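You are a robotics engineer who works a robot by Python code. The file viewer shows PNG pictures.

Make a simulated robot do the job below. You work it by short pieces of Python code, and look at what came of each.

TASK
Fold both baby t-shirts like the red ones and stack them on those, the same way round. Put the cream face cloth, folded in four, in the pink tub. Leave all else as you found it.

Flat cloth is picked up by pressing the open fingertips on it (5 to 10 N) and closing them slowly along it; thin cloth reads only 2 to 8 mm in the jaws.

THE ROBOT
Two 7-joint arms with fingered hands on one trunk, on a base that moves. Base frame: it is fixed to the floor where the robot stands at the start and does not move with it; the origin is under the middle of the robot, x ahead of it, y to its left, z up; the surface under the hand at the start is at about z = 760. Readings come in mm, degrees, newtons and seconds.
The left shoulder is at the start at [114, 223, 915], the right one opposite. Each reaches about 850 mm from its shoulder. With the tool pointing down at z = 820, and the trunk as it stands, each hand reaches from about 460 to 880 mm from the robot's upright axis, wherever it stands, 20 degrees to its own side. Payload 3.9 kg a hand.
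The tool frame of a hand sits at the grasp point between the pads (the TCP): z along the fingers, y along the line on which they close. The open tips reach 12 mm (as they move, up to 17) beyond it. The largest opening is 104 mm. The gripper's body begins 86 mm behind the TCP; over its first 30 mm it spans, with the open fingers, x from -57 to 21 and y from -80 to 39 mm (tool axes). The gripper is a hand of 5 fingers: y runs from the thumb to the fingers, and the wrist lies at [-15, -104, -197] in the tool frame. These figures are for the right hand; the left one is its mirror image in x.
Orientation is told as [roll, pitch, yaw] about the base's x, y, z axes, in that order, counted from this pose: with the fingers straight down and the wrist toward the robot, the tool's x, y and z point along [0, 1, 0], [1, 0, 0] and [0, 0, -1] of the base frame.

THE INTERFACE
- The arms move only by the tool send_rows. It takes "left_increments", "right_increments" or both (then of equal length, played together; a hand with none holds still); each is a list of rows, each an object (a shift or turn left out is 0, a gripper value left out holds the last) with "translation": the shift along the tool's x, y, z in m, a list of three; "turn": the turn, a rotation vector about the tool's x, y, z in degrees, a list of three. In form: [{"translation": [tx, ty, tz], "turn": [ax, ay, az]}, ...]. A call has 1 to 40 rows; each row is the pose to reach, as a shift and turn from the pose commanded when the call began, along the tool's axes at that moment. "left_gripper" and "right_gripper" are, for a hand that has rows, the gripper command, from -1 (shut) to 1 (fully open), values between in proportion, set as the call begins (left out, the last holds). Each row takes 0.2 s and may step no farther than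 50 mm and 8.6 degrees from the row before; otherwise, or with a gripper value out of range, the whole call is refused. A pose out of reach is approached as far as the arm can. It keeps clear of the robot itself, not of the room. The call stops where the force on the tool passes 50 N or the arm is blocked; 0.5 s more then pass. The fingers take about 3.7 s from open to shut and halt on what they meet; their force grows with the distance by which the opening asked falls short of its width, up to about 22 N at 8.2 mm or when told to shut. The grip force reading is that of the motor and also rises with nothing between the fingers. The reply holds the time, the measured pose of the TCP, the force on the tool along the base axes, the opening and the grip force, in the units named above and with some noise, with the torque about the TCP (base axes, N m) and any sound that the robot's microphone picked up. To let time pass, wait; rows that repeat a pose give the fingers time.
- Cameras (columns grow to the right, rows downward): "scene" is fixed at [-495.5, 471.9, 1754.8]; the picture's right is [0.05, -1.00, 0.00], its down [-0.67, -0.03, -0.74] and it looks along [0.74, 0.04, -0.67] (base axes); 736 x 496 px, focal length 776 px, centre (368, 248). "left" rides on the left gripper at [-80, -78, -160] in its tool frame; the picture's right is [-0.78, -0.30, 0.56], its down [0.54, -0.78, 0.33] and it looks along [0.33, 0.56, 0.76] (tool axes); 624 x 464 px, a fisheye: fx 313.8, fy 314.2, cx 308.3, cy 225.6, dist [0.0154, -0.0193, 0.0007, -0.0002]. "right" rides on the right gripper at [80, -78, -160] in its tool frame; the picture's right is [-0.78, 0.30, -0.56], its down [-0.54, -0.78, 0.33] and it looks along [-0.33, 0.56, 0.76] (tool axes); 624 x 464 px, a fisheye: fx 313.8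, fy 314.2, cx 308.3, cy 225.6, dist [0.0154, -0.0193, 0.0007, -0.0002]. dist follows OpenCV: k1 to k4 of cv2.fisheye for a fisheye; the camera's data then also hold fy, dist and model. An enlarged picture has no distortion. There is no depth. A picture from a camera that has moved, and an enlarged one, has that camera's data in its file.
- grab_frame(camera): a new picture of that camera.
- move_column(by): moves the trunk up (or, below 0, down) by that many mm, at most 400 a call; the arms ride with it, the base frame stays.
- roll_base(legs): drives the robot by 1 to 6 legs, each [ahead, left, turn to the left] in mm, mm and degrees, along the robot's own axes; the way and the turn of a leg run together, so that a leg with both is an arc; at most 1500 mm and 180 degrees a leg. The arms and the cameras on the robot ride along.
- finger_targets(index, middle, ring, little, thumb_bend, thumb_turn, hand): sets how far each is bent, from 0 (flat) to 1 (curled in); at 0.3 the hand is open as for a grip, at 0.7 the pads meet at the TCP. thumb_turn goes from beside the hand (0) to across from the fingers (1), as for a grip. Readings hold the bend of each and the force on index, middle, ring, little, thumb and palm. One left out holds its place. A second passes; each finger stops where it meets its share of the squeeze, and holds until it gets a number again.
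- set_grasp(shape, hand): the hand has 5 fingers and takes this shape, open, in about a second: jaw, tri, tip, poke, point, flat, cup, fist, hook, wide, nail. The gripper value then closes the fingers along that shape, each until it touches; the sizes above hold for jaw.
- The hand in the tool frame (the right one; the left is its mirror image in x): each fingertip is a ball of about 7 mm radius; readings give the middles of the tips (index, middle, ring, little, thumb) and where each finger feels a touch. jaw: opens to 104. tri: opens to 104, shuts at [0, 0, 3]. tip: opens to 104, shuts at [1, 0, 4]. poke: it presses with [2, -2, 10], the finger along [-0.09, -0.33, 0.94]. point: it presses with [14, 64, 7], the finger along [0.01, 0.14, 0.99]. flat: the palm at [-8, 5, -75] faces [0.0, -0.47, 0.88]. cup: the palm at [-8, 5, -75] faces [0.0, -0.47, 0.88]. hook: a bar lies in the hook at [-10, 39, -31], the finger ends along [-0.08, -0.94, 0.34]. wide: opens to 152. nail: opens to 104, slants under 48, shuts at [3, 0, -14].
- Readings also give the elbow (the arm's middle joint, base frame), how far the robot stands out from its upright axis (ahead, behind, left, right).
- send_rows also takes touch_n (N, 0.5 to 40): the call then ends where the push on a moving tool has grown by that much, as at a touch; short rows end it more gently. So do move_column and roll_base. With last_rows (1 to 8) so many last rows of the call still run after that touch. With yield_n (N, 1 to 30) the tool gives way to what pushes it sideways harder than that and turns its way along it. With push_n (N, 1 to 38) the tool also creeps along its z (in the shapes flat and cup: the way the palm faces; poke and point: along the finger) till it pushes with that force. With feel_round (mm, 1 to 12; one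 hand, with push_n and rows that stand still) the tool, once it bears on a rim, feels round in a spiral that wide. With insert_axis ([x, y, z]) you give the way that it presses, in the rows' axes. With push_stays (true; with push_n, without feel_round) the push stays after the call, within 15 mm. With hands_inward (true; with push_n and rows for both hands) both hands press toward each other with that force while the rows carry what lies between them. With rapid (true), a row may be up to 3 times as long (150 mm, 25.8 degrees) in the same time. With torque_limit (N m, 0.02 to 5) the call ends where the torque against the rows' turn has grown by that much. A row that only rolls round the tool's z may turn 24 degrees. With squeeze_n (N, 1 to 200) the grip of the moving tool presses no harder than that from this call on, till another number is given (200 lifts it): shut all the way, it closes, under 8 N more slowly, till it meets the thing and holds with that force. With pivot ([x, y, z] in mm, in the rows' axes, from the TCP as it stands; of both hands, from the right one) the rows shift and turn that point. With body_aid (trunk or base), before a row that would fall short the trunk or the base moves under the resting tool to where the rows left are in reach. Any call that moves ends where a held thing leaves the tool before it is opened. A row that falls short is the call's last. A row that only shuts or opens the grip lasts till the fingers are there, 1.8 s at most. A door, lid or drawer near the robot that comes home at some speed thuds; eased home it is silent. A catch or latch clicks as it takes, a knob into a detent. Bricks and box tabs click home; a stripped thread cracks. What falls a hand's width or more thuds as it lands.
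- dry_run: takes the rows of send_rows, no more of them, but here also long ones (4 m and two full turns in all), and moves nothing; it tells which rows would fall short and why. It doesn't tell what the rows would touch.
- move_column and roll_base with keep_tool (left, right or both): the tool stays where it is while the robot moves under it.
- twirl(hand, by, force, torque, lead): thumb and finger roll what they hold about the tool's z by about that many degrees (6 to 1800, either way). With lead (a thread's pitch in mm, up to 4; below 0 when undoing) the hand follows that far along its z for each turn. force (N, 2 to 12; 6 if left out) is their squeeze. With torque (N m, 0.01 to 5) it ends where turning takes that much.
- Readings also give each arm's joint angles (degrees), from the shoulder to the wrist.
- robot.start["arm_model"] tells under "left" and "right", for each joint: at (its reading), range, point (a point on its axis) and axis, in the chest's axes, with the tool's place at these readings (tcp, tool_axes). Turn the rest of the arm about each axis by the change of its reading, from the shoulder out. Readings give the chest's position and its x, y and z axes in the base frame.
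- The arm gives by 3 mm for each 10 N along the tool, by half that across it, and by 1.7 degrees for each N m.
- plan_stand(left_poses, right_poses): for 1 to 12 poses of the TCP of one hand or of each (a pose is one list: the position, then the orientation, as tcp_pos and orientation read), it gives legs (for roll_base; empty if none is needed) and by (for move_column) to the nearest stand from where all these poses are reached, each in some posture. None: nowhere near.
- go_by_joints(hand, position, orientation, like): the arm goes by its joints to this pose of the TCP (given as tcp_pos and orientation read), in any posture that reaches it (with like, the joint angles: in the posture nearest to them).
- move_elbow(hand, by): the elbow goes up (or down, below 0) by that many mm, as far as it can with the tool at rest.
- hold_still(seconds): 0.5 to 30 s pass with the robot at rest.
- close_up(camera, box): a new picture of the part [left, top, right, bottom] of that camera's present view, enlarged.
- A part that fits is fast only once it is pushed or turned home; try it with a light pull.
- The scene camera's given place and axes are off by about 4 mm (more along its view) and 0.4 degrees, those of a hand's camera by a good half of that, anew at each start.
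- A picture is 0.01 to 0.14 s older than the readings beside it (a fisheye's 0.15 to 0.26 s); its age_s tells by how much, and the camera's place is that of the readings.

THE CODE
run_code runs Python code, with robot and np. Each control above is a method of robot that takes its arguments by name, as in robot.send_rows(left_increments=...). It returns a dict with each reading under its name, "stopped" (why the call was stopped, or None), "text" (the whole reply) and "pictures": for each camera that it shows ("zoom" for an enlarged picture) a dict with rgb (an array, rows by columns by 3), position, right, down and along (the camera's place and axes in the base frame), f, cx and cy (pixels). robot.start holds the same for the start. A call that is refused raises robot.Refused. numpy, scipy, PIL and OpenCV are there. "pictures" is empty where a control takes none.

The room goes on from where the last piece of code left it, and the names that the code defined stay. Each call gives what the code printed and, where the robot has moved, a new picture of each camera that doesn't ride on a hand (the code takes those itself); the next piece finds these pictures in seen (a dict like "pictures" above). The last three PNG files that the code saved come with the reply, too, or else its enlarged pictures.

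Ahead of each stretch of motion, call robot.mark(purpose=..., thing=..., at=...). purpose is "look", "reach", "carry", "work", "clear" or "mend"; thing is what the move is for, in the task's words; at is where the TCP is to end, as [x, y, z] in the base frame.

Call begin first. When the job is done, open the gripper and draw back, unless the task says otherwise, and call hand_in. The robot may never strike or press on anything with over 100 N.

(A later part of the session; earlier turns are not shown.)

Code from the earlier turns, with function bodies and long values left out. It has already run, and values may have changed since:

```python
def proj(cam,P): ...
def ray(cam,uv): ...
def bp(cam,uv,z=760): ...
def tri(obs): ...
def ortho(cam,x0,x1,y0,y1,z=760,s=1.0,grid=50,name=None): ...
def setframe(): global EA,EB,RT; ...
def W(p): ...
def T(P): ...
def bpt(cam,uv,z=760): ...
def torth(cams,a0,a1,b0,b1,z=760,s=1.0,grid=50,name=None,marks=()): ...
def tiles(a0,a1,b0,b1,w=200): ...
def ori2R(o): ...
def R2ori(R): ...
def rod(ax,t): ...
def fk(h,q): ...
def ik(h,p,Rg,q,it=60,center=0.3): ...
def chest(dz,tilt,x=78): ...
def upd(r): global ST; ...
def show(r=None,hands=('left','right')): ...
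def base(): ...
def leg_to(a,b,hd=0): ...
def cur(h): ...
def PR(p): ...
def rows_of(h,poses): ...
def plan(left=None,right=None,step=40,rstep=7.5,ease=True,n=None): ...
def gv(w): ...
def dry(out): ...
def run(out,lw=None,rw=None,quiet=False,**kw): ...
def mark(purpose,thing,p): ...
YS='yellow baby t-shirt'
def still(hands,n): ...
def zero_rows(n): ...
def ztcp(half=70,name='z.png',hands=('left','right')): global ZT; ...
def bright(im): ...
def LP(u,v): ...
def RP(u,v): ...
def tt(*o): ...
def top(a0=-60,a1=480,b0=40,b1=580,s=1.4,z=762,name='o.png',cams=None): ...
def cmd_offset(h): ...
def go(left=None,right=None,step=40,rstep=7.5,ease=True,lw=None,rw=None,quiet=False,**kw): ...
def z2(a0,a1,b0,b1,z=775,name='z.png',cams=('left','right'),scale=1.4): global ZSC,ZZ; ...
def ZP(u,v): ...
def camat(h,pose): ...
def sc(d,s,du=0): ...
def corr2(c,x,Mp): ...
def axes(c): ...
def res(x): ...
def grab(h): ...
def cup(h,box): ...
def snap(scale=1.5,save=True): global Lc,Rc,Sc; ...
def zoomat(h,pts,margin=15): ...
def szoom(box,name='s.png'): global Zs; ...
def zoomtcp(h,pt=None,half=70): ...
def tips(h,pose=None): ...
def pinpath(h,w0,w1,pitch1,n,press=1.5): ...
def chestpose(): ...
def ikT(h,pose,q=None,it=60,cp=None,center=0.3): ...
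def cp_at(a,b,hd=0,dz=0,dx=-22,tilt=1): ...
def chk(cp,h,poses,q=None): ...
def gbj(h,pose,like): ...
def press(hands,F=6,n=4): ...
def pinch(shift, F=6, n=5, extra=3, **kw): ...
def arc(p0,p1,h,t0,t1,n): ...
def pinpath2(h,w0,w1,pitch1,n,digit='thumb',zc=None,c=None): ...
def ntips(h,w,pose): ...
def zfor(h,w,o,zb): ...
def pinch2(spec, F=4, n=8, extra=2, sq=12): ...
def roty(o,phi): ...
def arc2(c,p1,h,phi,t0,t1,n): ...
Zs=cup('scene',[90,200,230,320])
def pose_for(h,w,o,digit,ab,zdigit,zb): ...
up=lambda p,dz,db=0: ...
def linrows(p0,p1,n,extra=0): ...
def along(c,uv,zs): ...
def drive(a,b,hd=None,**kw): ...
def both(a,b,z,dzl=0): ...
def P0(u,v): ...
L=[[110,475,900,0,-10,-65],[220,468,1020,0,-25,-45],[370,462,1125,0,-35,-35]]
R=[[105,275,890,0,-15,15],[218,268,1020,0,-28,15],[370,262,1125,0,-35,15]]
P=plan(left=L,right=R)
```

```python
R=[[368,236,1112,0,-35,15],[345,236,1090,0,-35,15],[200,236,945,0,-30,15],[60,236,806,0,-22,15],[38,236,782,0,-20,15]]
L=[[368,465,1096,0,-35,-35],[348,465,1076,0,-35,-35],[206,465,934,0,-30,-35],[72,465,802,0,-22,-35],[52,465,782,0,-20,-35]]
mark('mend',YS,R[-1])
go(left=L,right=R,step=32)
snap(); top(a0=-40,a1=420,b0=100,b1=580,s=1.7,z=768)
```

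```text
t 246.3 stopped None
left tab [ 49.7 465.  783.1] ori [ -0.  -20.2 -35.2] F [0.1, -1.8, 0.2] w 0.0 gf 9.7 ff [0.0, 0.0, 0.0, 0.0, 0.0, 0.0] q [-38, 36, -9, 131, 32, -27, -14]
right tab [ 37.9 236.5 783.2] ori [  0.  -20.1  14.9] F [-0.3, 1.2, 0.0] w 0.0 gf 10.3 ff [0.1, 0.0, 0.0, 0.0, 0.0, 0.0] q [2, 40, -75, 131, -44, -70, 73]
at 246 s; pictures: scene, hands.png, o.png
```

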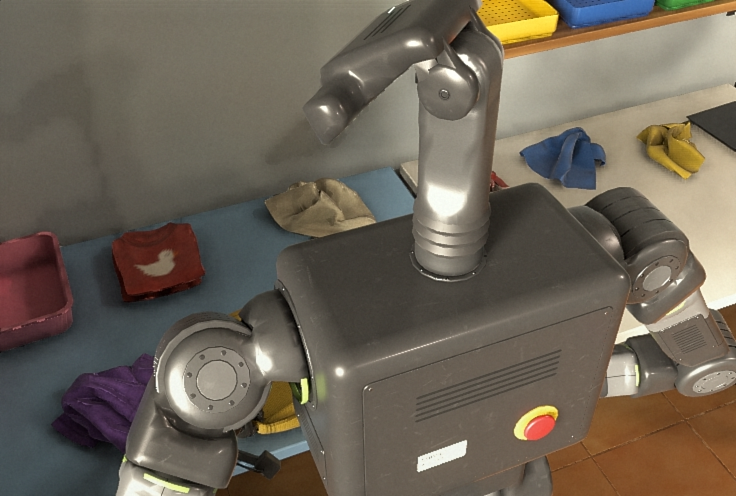

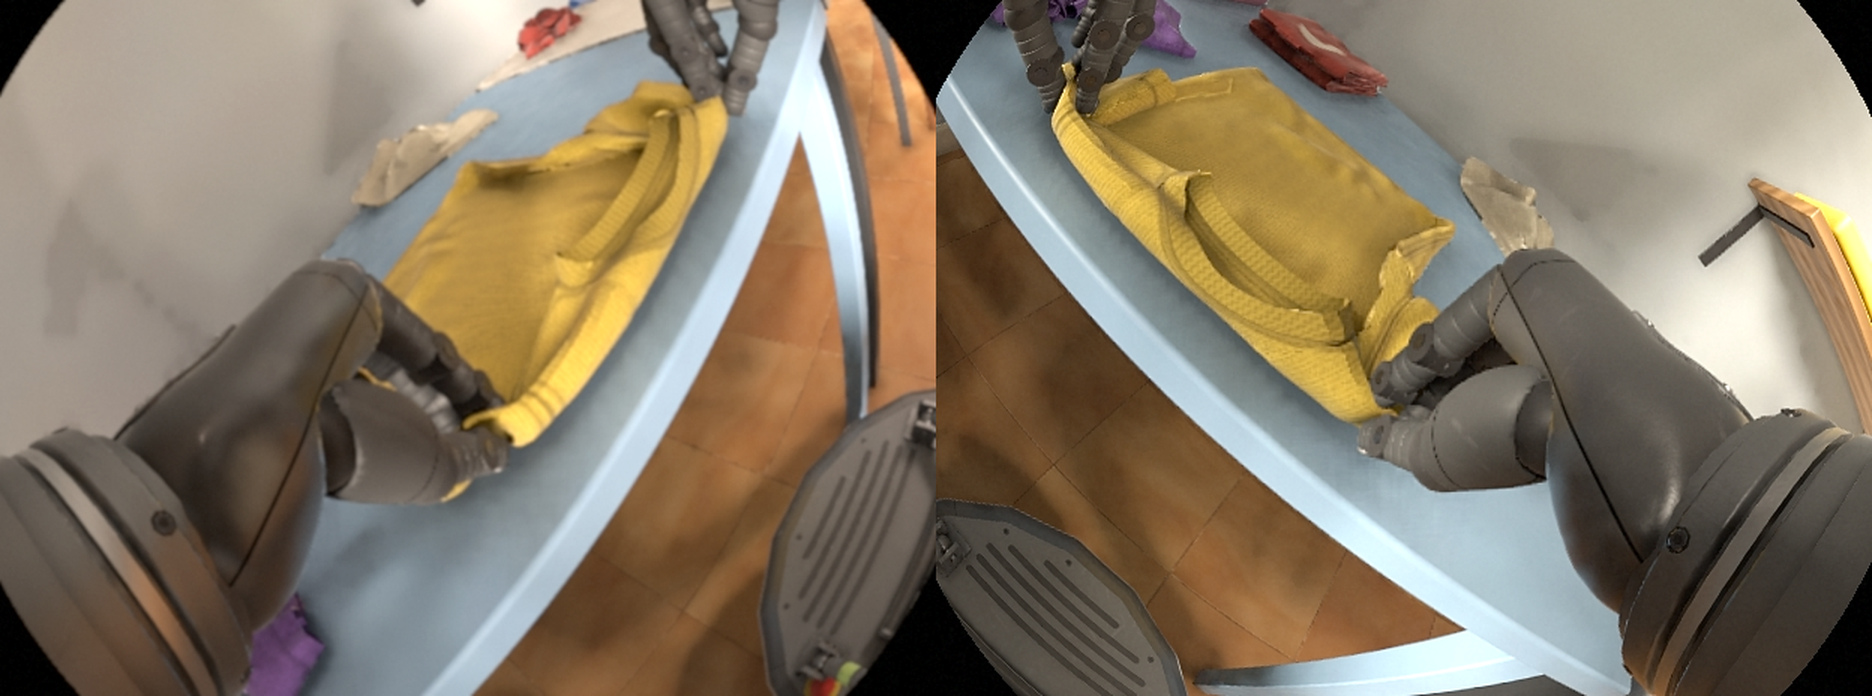

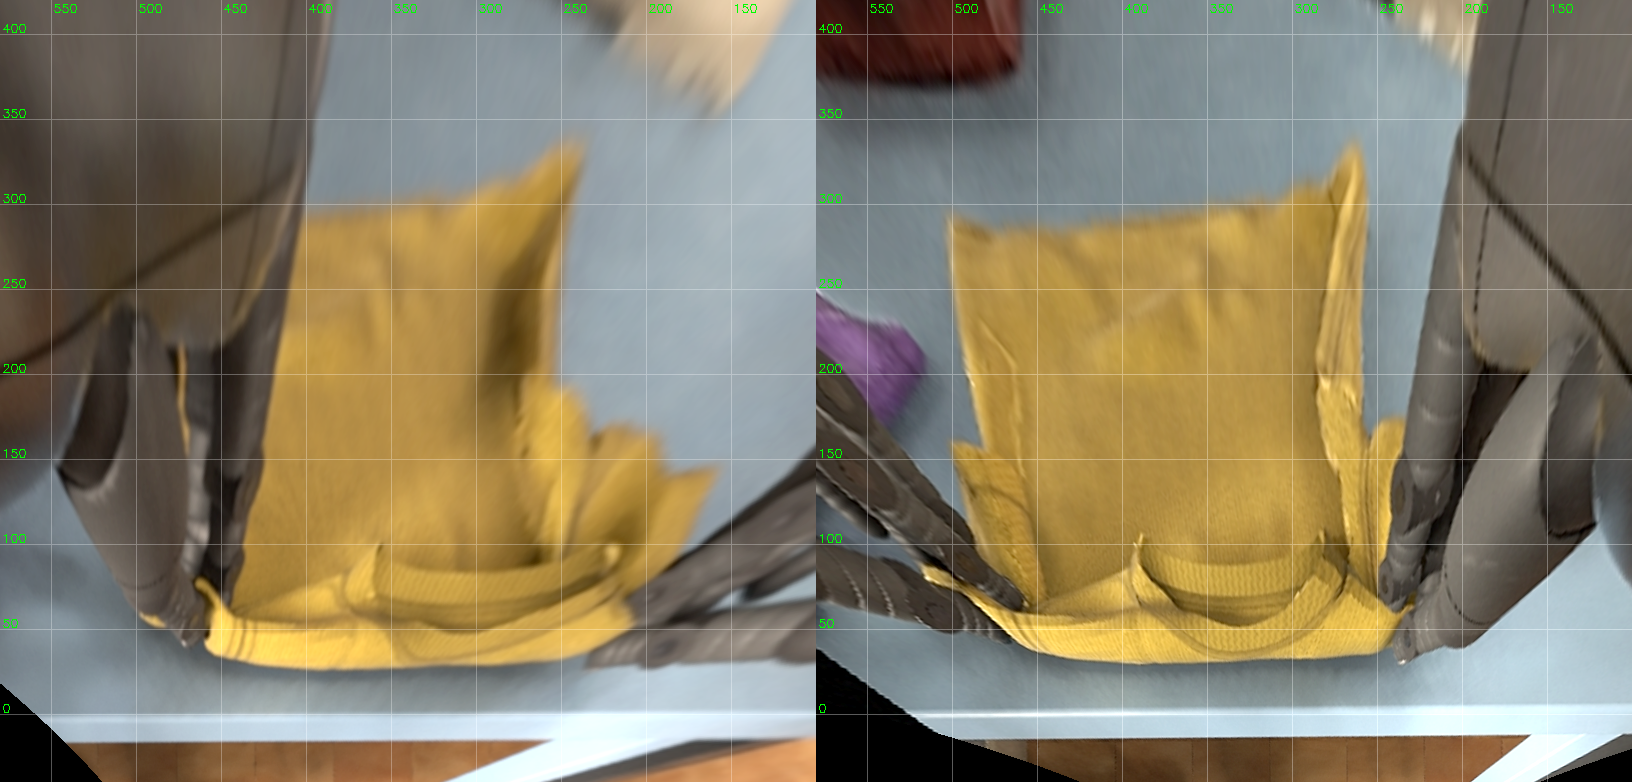

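```python
cl=cur('left')
p=np.array([266,368,778,0,0,-83.])
q=np.array([338,332,771.5,0,0,-90])
print(dry(plan(left=[up(cl,55),[170,420,850,0,-8,-65],up(p,30),p,q])))
mark('mend',YS,q)
run({'left':linrows(cl,up(cl,6),3)},lw=36,quiet=True)
go(left=[up(cl,55),[170,420,850,0,-8,-65],up(p,30),p],lw=88)
snap(); top(a0=-40,a1=420,b0=100,b1=580,s=1.7,z=768)
```

```text
every row is in reach
left fingertips at the last pose, as now bent (base frame): [[505.0, 678.0, 763.0], [521.0, 687.0, 764.0], [534.0, 700.0, 768.0], [547.0, 704.0, 781.0], [505.0, 696.0, 764.0]]
t 252.2 stopped None
left tab [265.9 368.7 776.7] ori [ -0.1   0.1 -82.7] F [0.0, -0.5, 0.0] w 86.0 gf 0.1 ff [0.1, 0.1, 0.0, 0.0, 0.0, 0.0] q [38, 22, -44, 79, 68, -71, -53]
at 252 s; pictures: scene, hands.png, o.png
```

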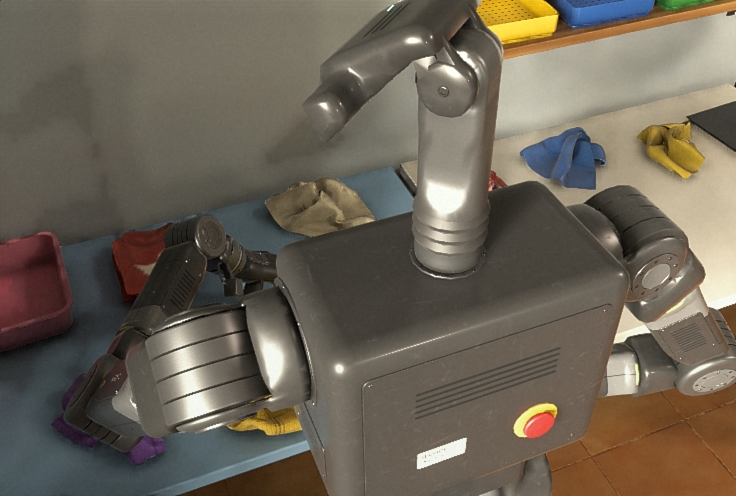

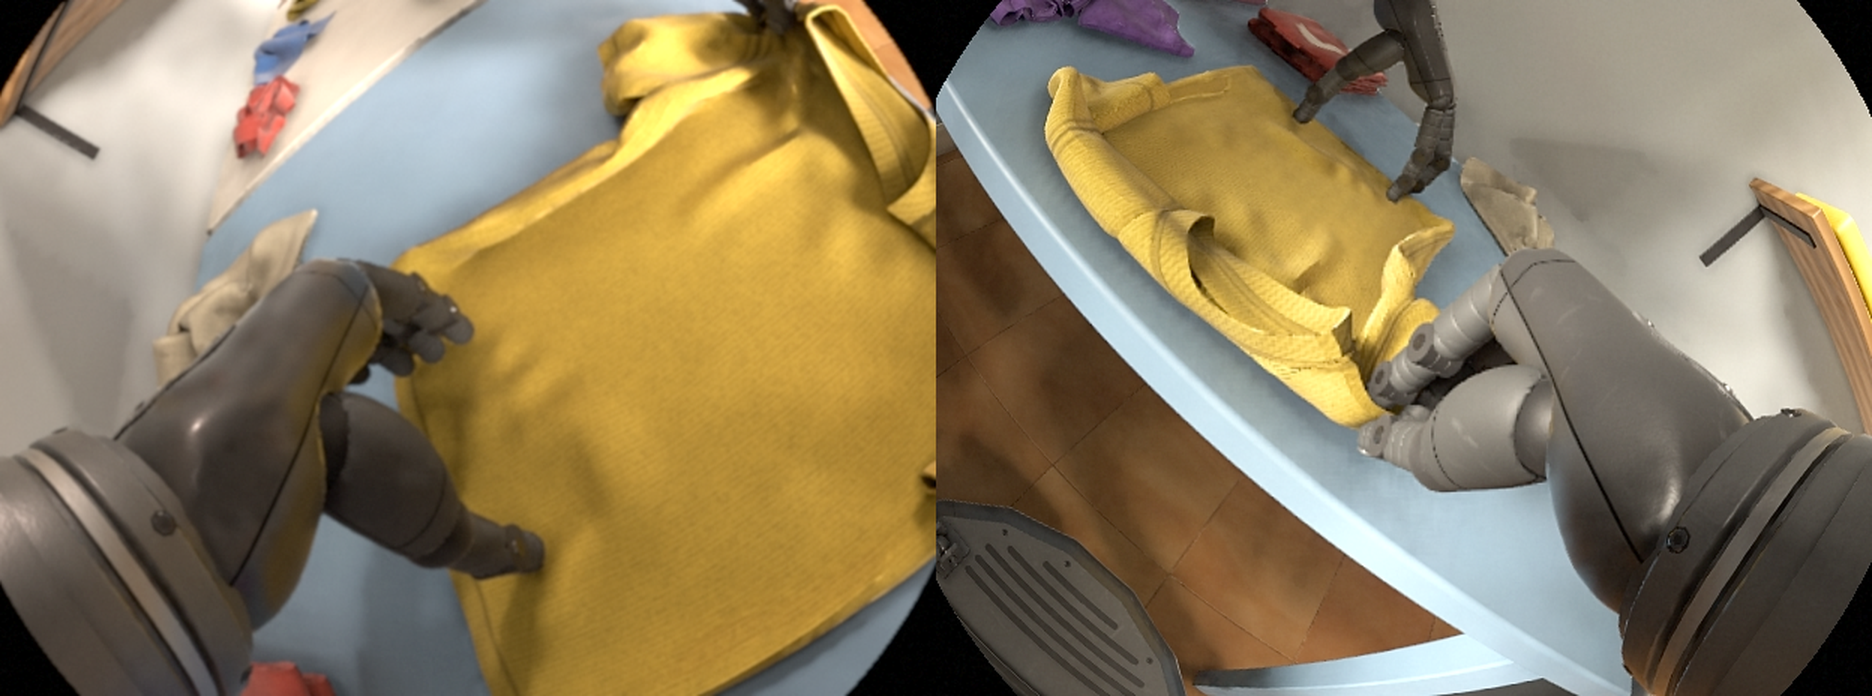

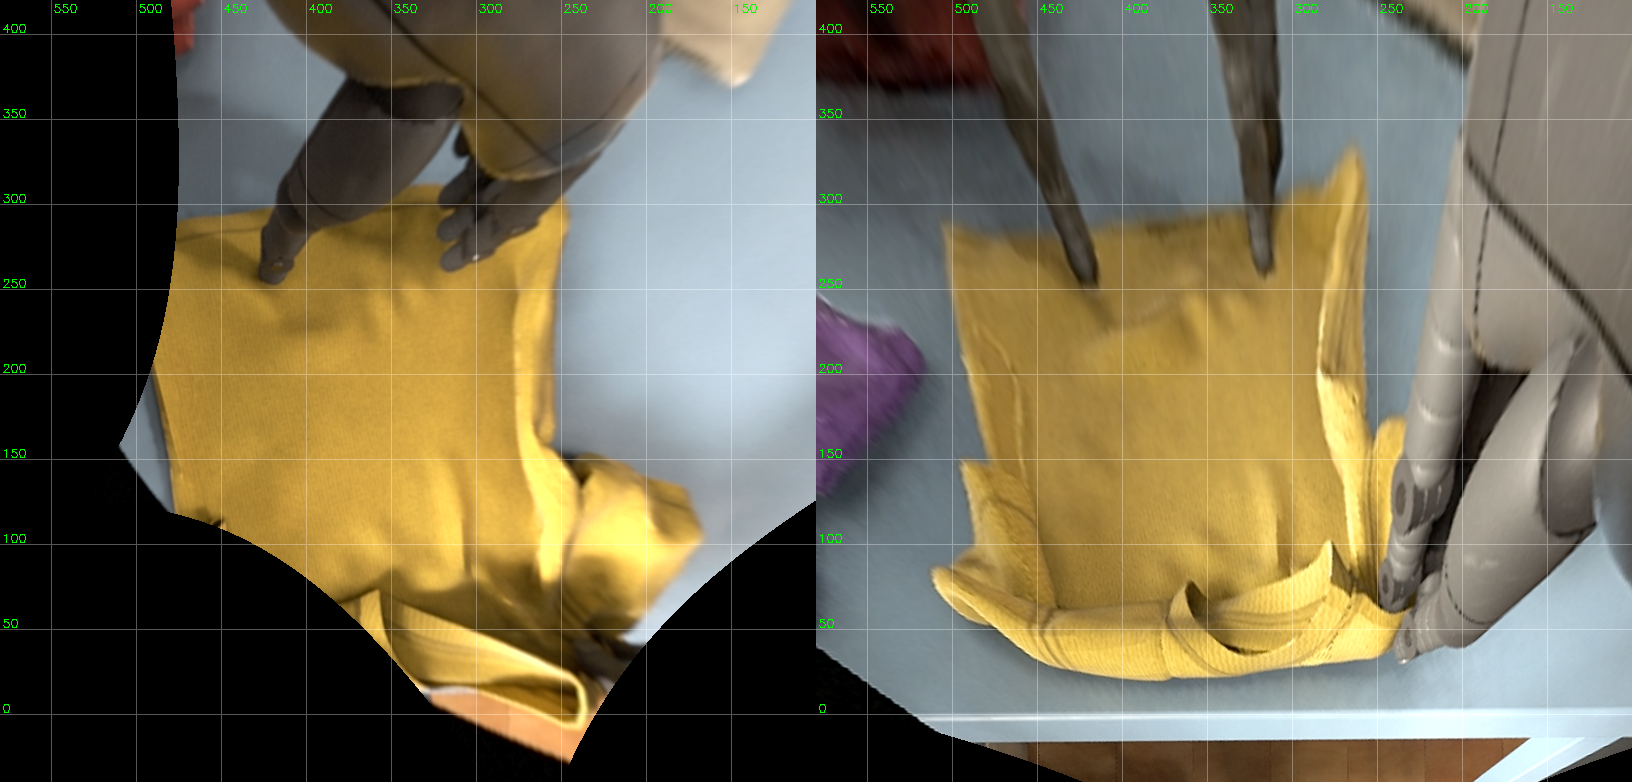

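```python
cl=cur('left'); p=cl.copy(); p[2]=772
q=np.array([334,334,772,0,0,-90])
run({'left':np.vstack([p,p,linrows(p,q,7)])},push_n=5)
show()
snap(); top(a0=-40,a1=420,b0=100,b1=580,s=1.7,z=768)
```

```text
t 254.7 stopped None
left tab [332.9 331.7 773. ] ori [ -0.2  -0.5 -90.5] F [-3.4, -1.8, 4.8] w 89.3 gf 0.1 ff [0.1, 0.0, 0.0, 0.1, 0.0, 0.0] q [51, 8, -44, 48, 73, -72, -72]
t 254.7 stopped None
left tab [332.9 331.7 773. ] ori [ -0.2  -0.5 -90.5] F [-3.4, -1.8, 4.8] w 89.3 gf 0.1 ff [0.1, 0.0, 0.0, 0.1, 0.0, 0.0] q [51, 8, -44, 48, 73, -72, -72]
right tab [ 39.6 235.6 782.9] ori [  0.  -20.2  14.8] F [2.4, 1.5, -0.2] w 0.0 gf 9.9 ff [0.0, 0.0, 0.1, 0.0, 0.0, 0.1] q [1, 39, -75, 130, -44, -70, 73]
at 255 s; pictures: scene, hands.png, o.png
```

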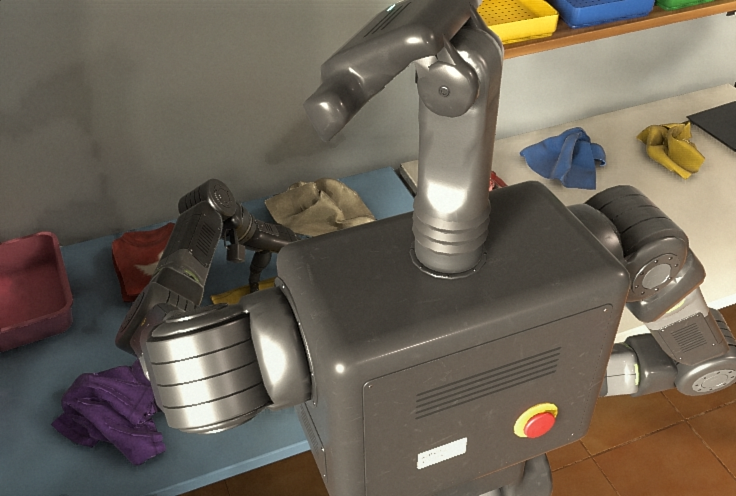

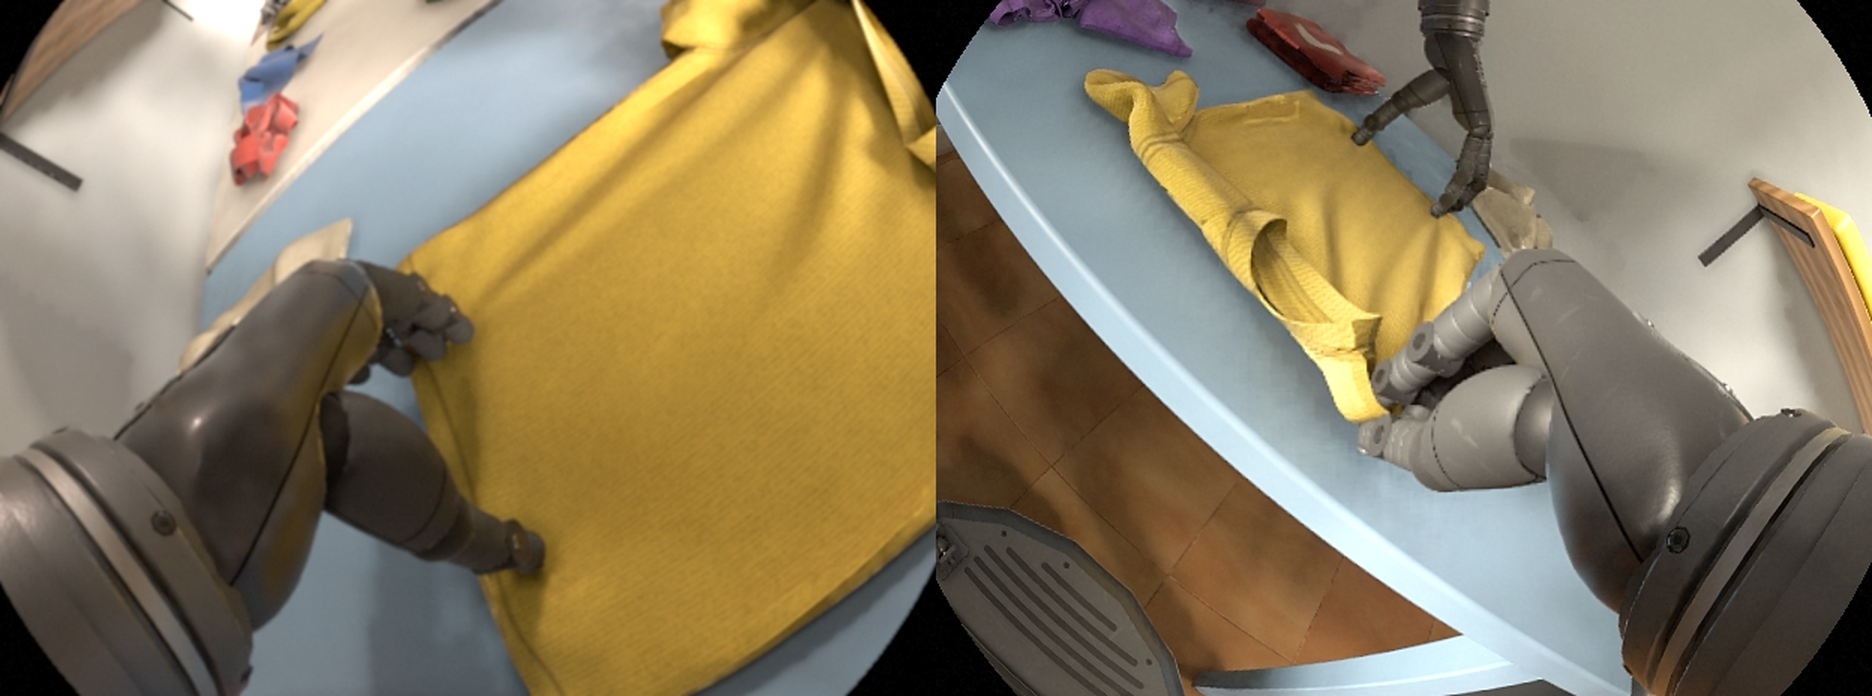

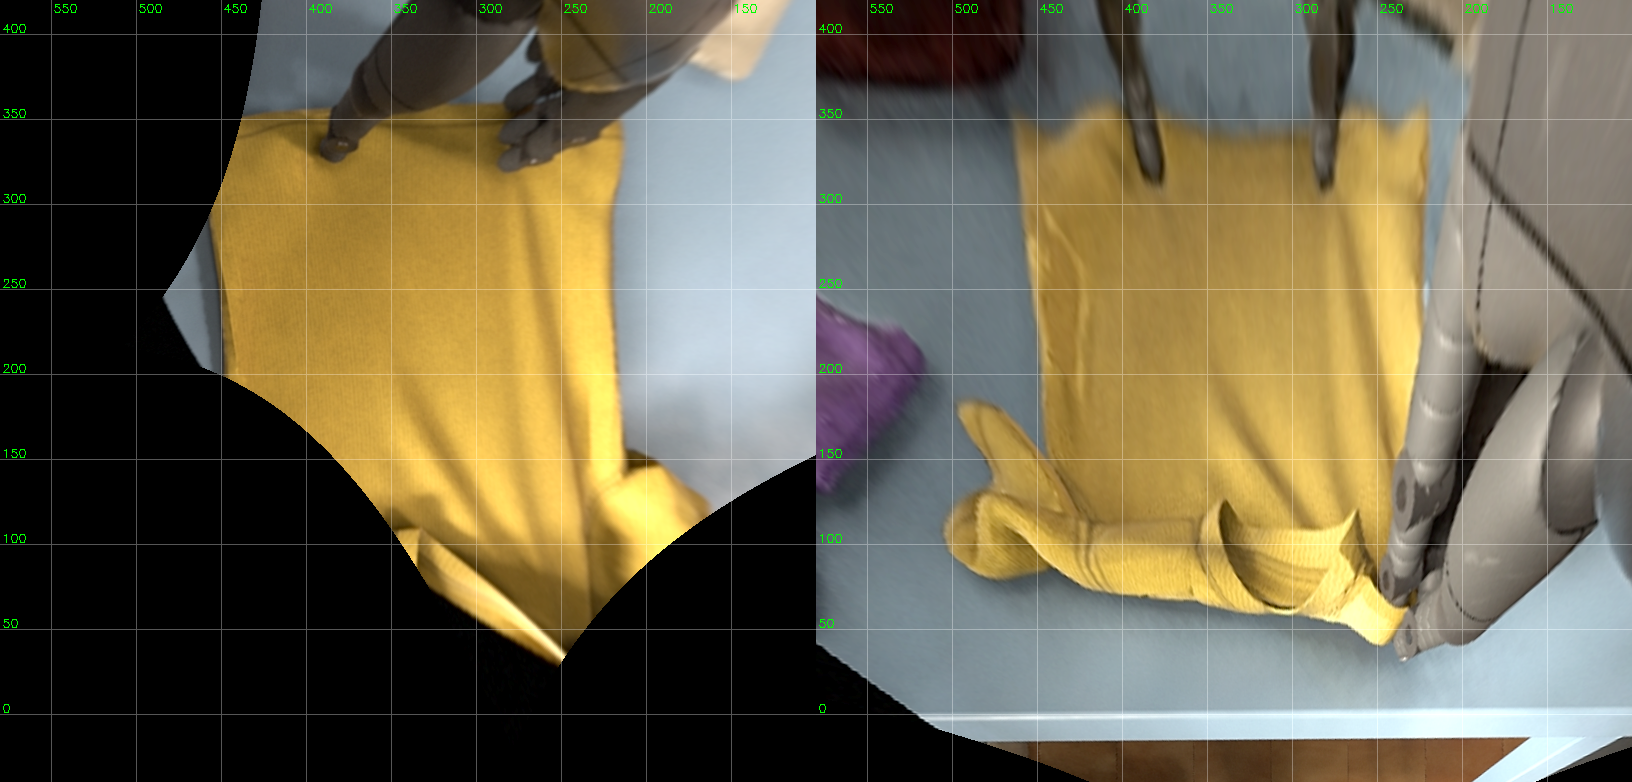

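```python
cr=cur('right')
s0=np.array([150,342,779,0,0,85.]); s1=np.array([28,338,778,0,0,85.])
print(dry(plan(right=[up(cr,55),[120,290,850,0,-8,55],up(s0,35),s0,s1])))
mark('work',YS,s1)
run({'right':linrows(cr,cr+np.r_[4,0,8,0,0,0],3)},rw=36,quiet=True)
go(right=[up(cr,58),[110,285,852,0,-8,55],up(s0,40)],rw=98)
show()
snap(); top(a0=-40,a1=420,b0=100,b1=580,s=1.7,z=768)
```

```text
every row is in reach
right fingertips at the last pose, as now bent (base frame): [[210.0, 567.0, 773.0], [230.0, 569.0, 774.0], [247.0, 572.0, 778.0], [261.0, 578.0, 790.0], [222.0, 556.0, 774.0]]
t 261.1 stopped None
right tab [150.8 342.1 818.7] ori [ 0.2 -0.1 85. ] F [-0.1, -0.2, -0.1] w 96.5 gf 0.2 ff [0.1, 0.0, 0.1, 0.1, 0.1, 0.0] q [58, 26, -85, 103, 66, -50, -12]
t 261.1 stopped None
left tab [334.9 331.8 772.9] ori [ -0.1  -0.3 -90.3] F [-0.5, -1.2, 4.9] w 85.7 gf 0.5 ff [0.0, 0.0, 0.0, 0.1, 0.0, 0.0] q [51, 8, -44, 48, 72, -72, -72]
right tab [150.8 342.1 818.7] ori [ 0.2 -0.1 85. ] F [-0.1, -0.2, -0.1] w 96.5 gf 0.2 ff [0.1, 0.0, 0.1, 0.1, 0.1, 0.0] q [58, 26, -85, 103, 66, -50, -12]
at 261 s; pictures: scene, hands.png, o.png
```

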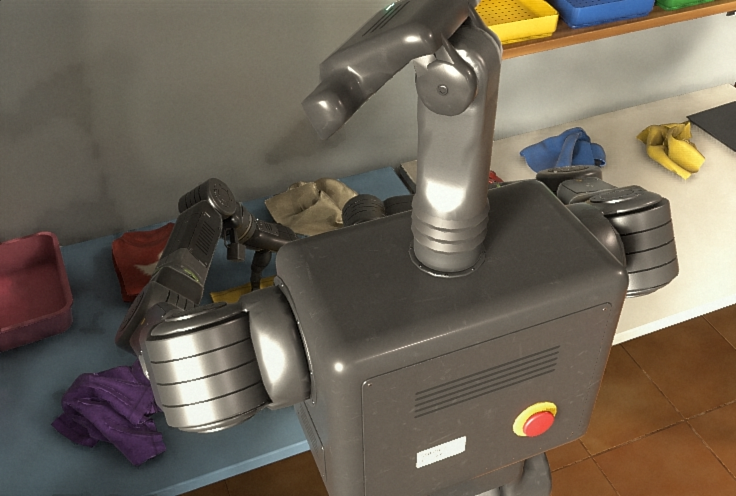

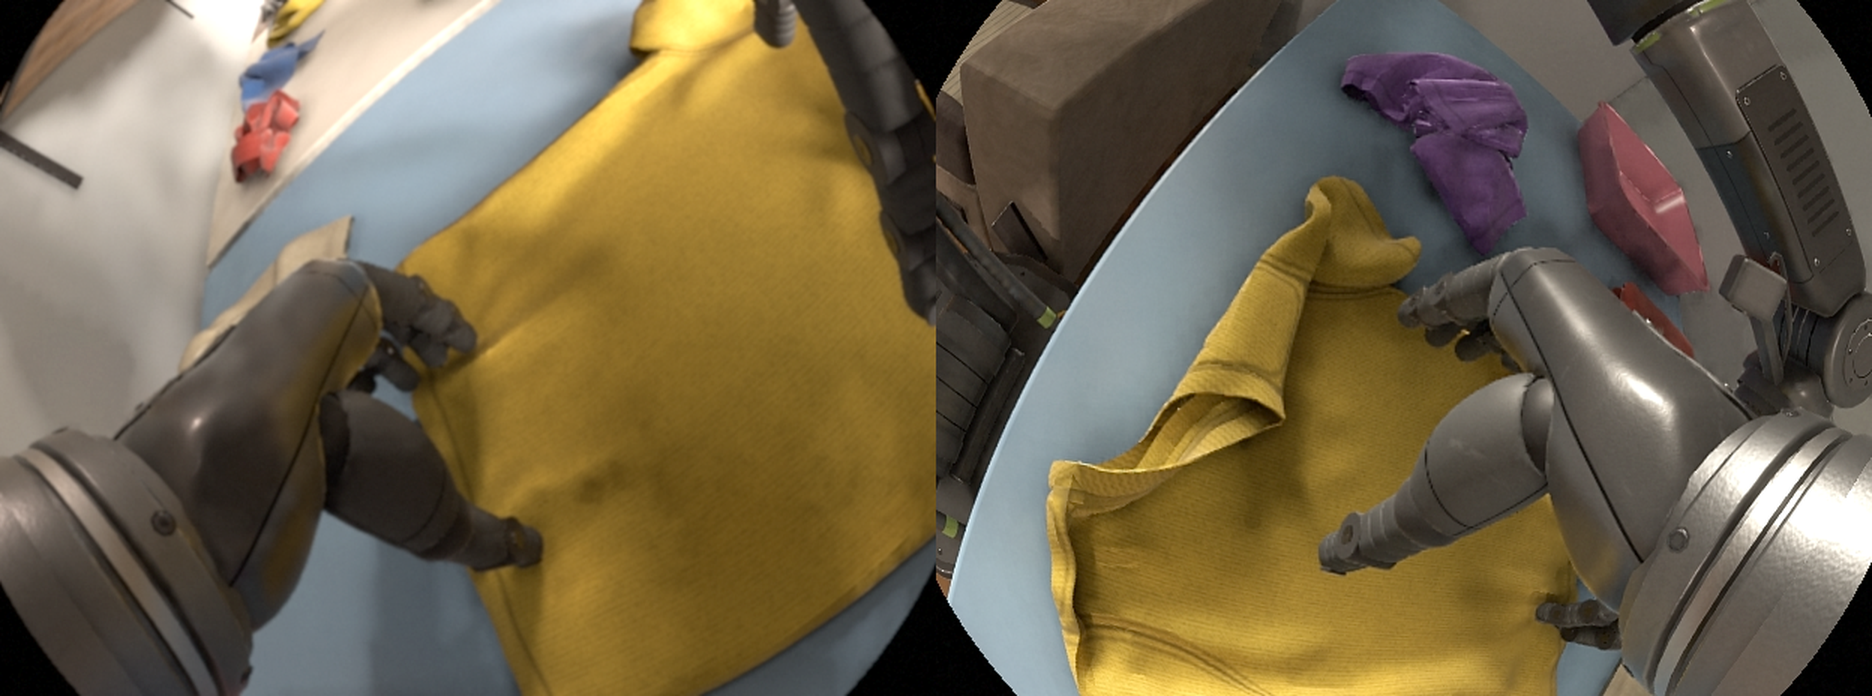

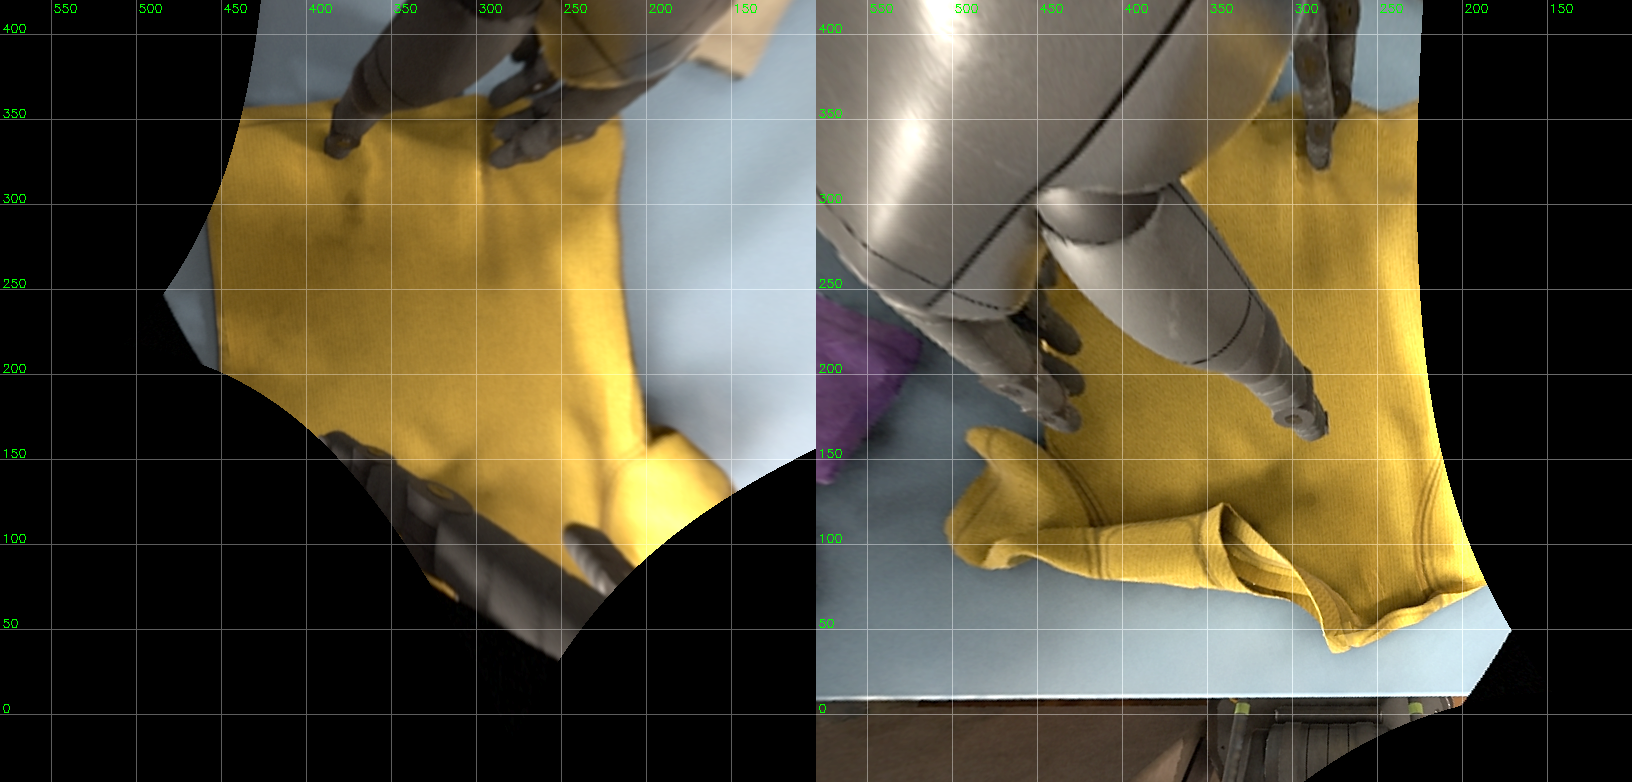

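```python
s0=np.array([146,330,778,0,0,85.]); s1=np.array([26,336,777,0,0,85.])
go(right=[s0,[90,333,777],s1],step=25)
snap(); top(a0=-40,a1=420,b0=100,b1=580,s=1.7,z=768)
```

```text
t 263.6 stopped None
right tab [ 25.2 335.2 776.2] ori [-0.2  0.  85. ] F [0.0, 0.0, 0.0] w 96.5 gf 0.1 ff [0.1, 0.0, 0.0, 0.1, 0.1, 0.0] q [44, 30, -90, 119, 39, -53, 5]
at 264 s; pictures: scene, hands.png, o.png
```

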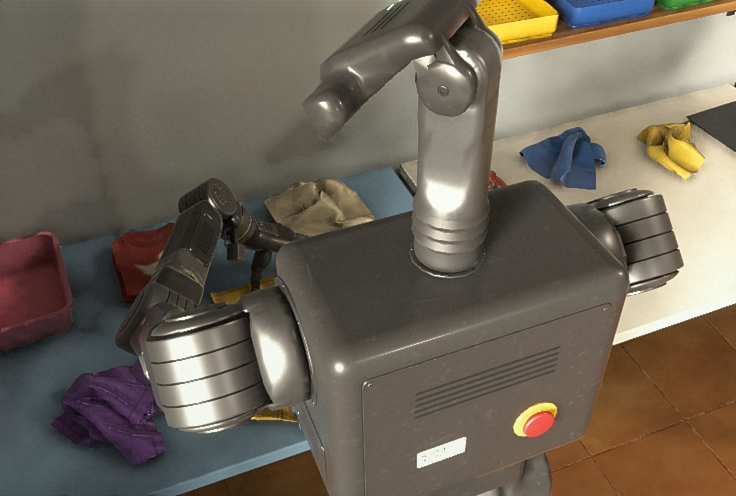

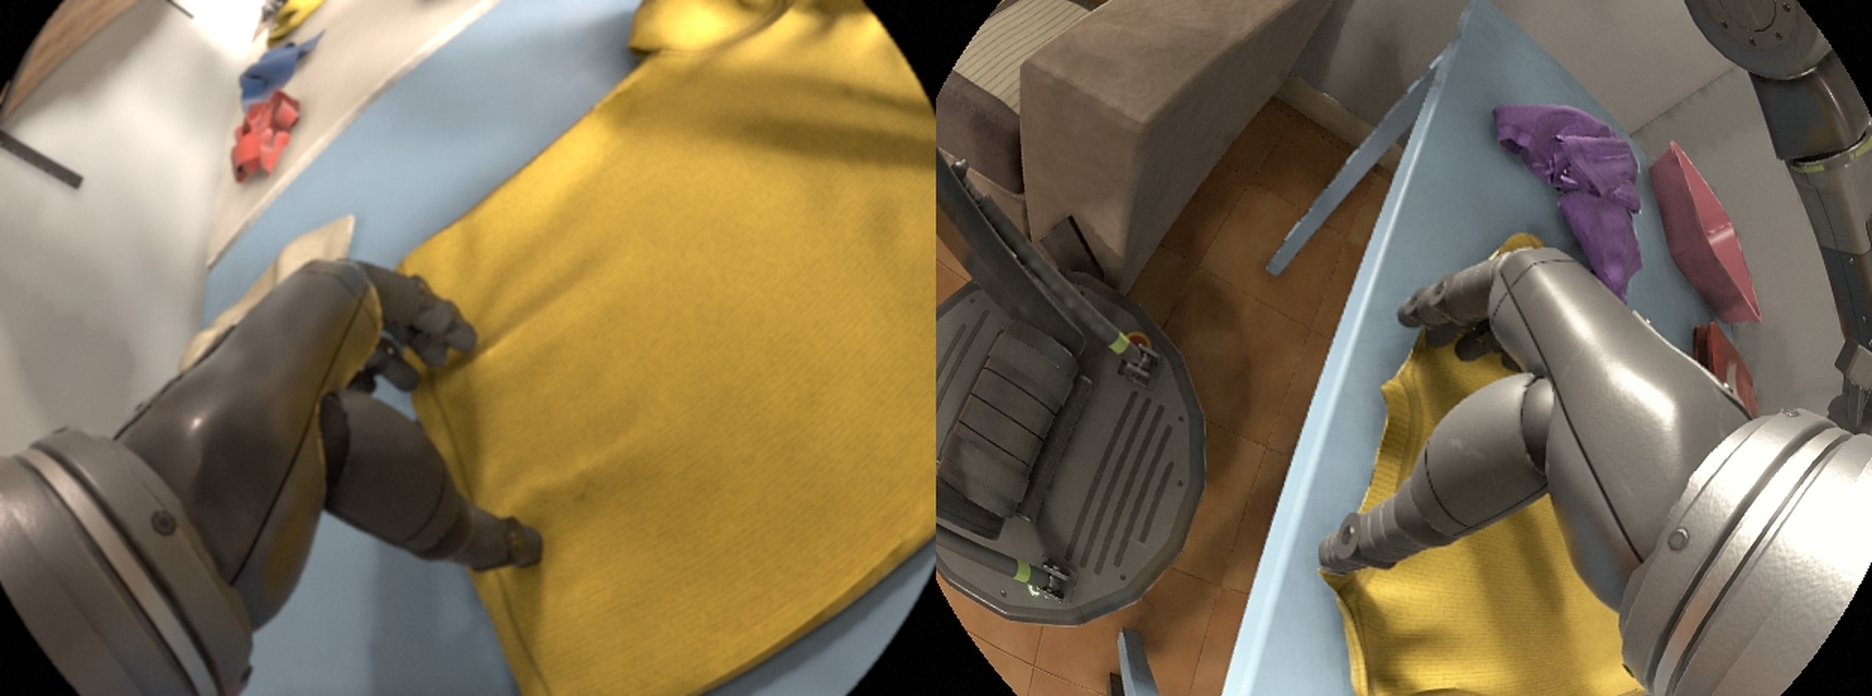

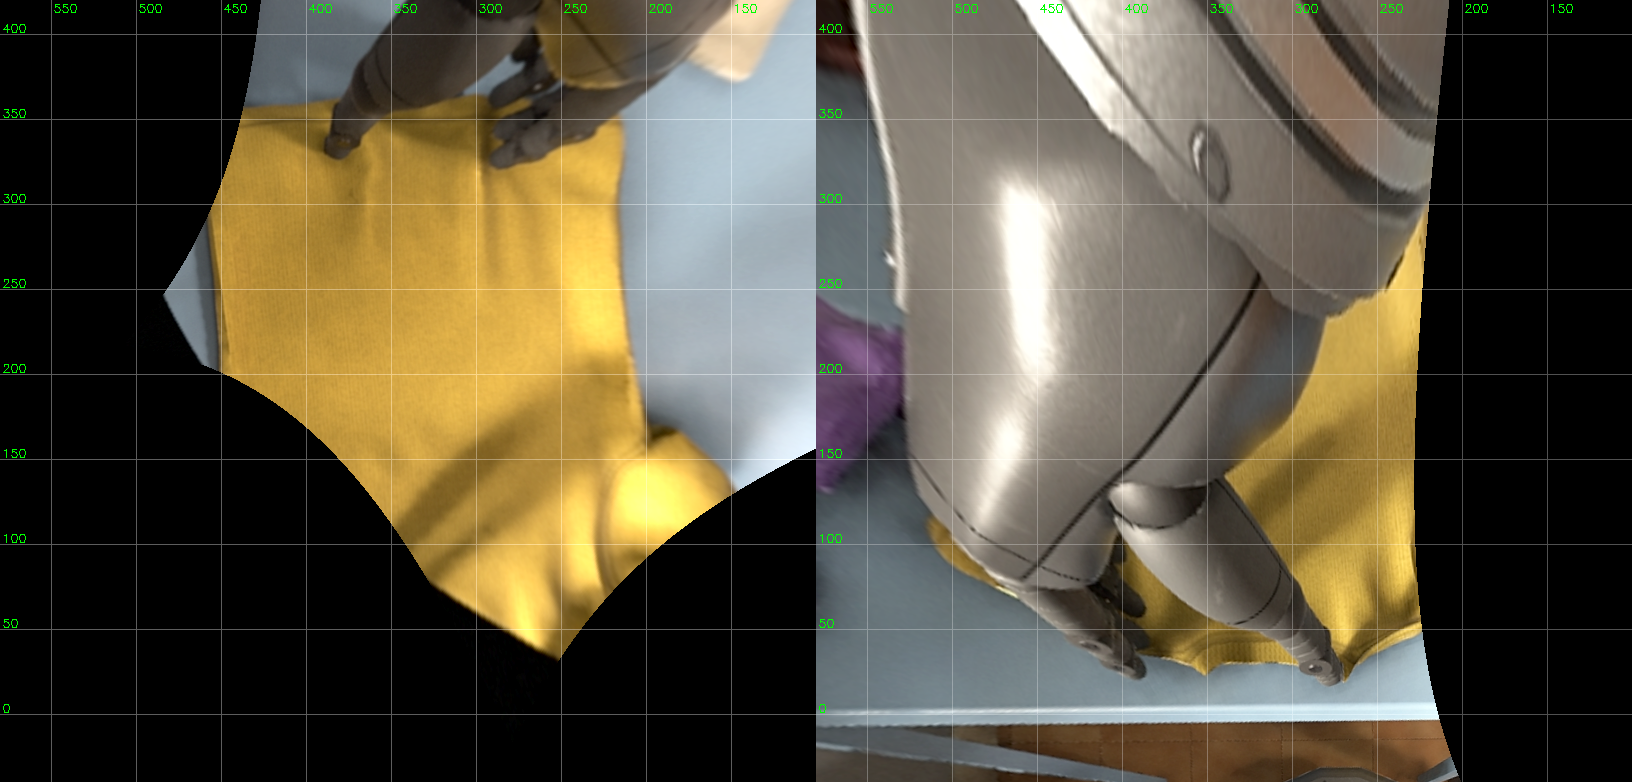

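```python
cl=cur('left'); cr=cur('right')
L=[up(cl,40),[290,420,900,0,0,-65]]; R=[up(cr,40),[110,230,900,0,0,60]]
mark('reach',YS,L[-1])
go(left=L,right=R,lw=60,rw=60)
snap(); top(a0=-40,a1=420,b0=80,b1=560,s=1.7,z=766)
```

```text
t 264.5 stopped stopped in row 3 (left hand): the held thing left the tool; the commanded pose is now the measured one
left tab [333.6 335.8 826.5] ori [ -0.1   0.  -89.7] F [0.0, -0.5, -0.3] w 60.8 gf 0.0 ff [0.1, 0.1, 0.0, 0.0, 0.0, 0.0] q [52, 11, -44, 58, 72, -77, -64]
right tab [ 27.3 332.4 832.2] ori [-0.2 -0.1 84.5] F [0.0, -0.1, -0.1] w 66.2 gf 0.8 ff [0.0, 0.0, 0.0, 0.0, 0.0, 0.1] q [48, 31, -86, 127, 44, -60, 9]
at 265 s; pictures: scene, hands.png, o.png
```

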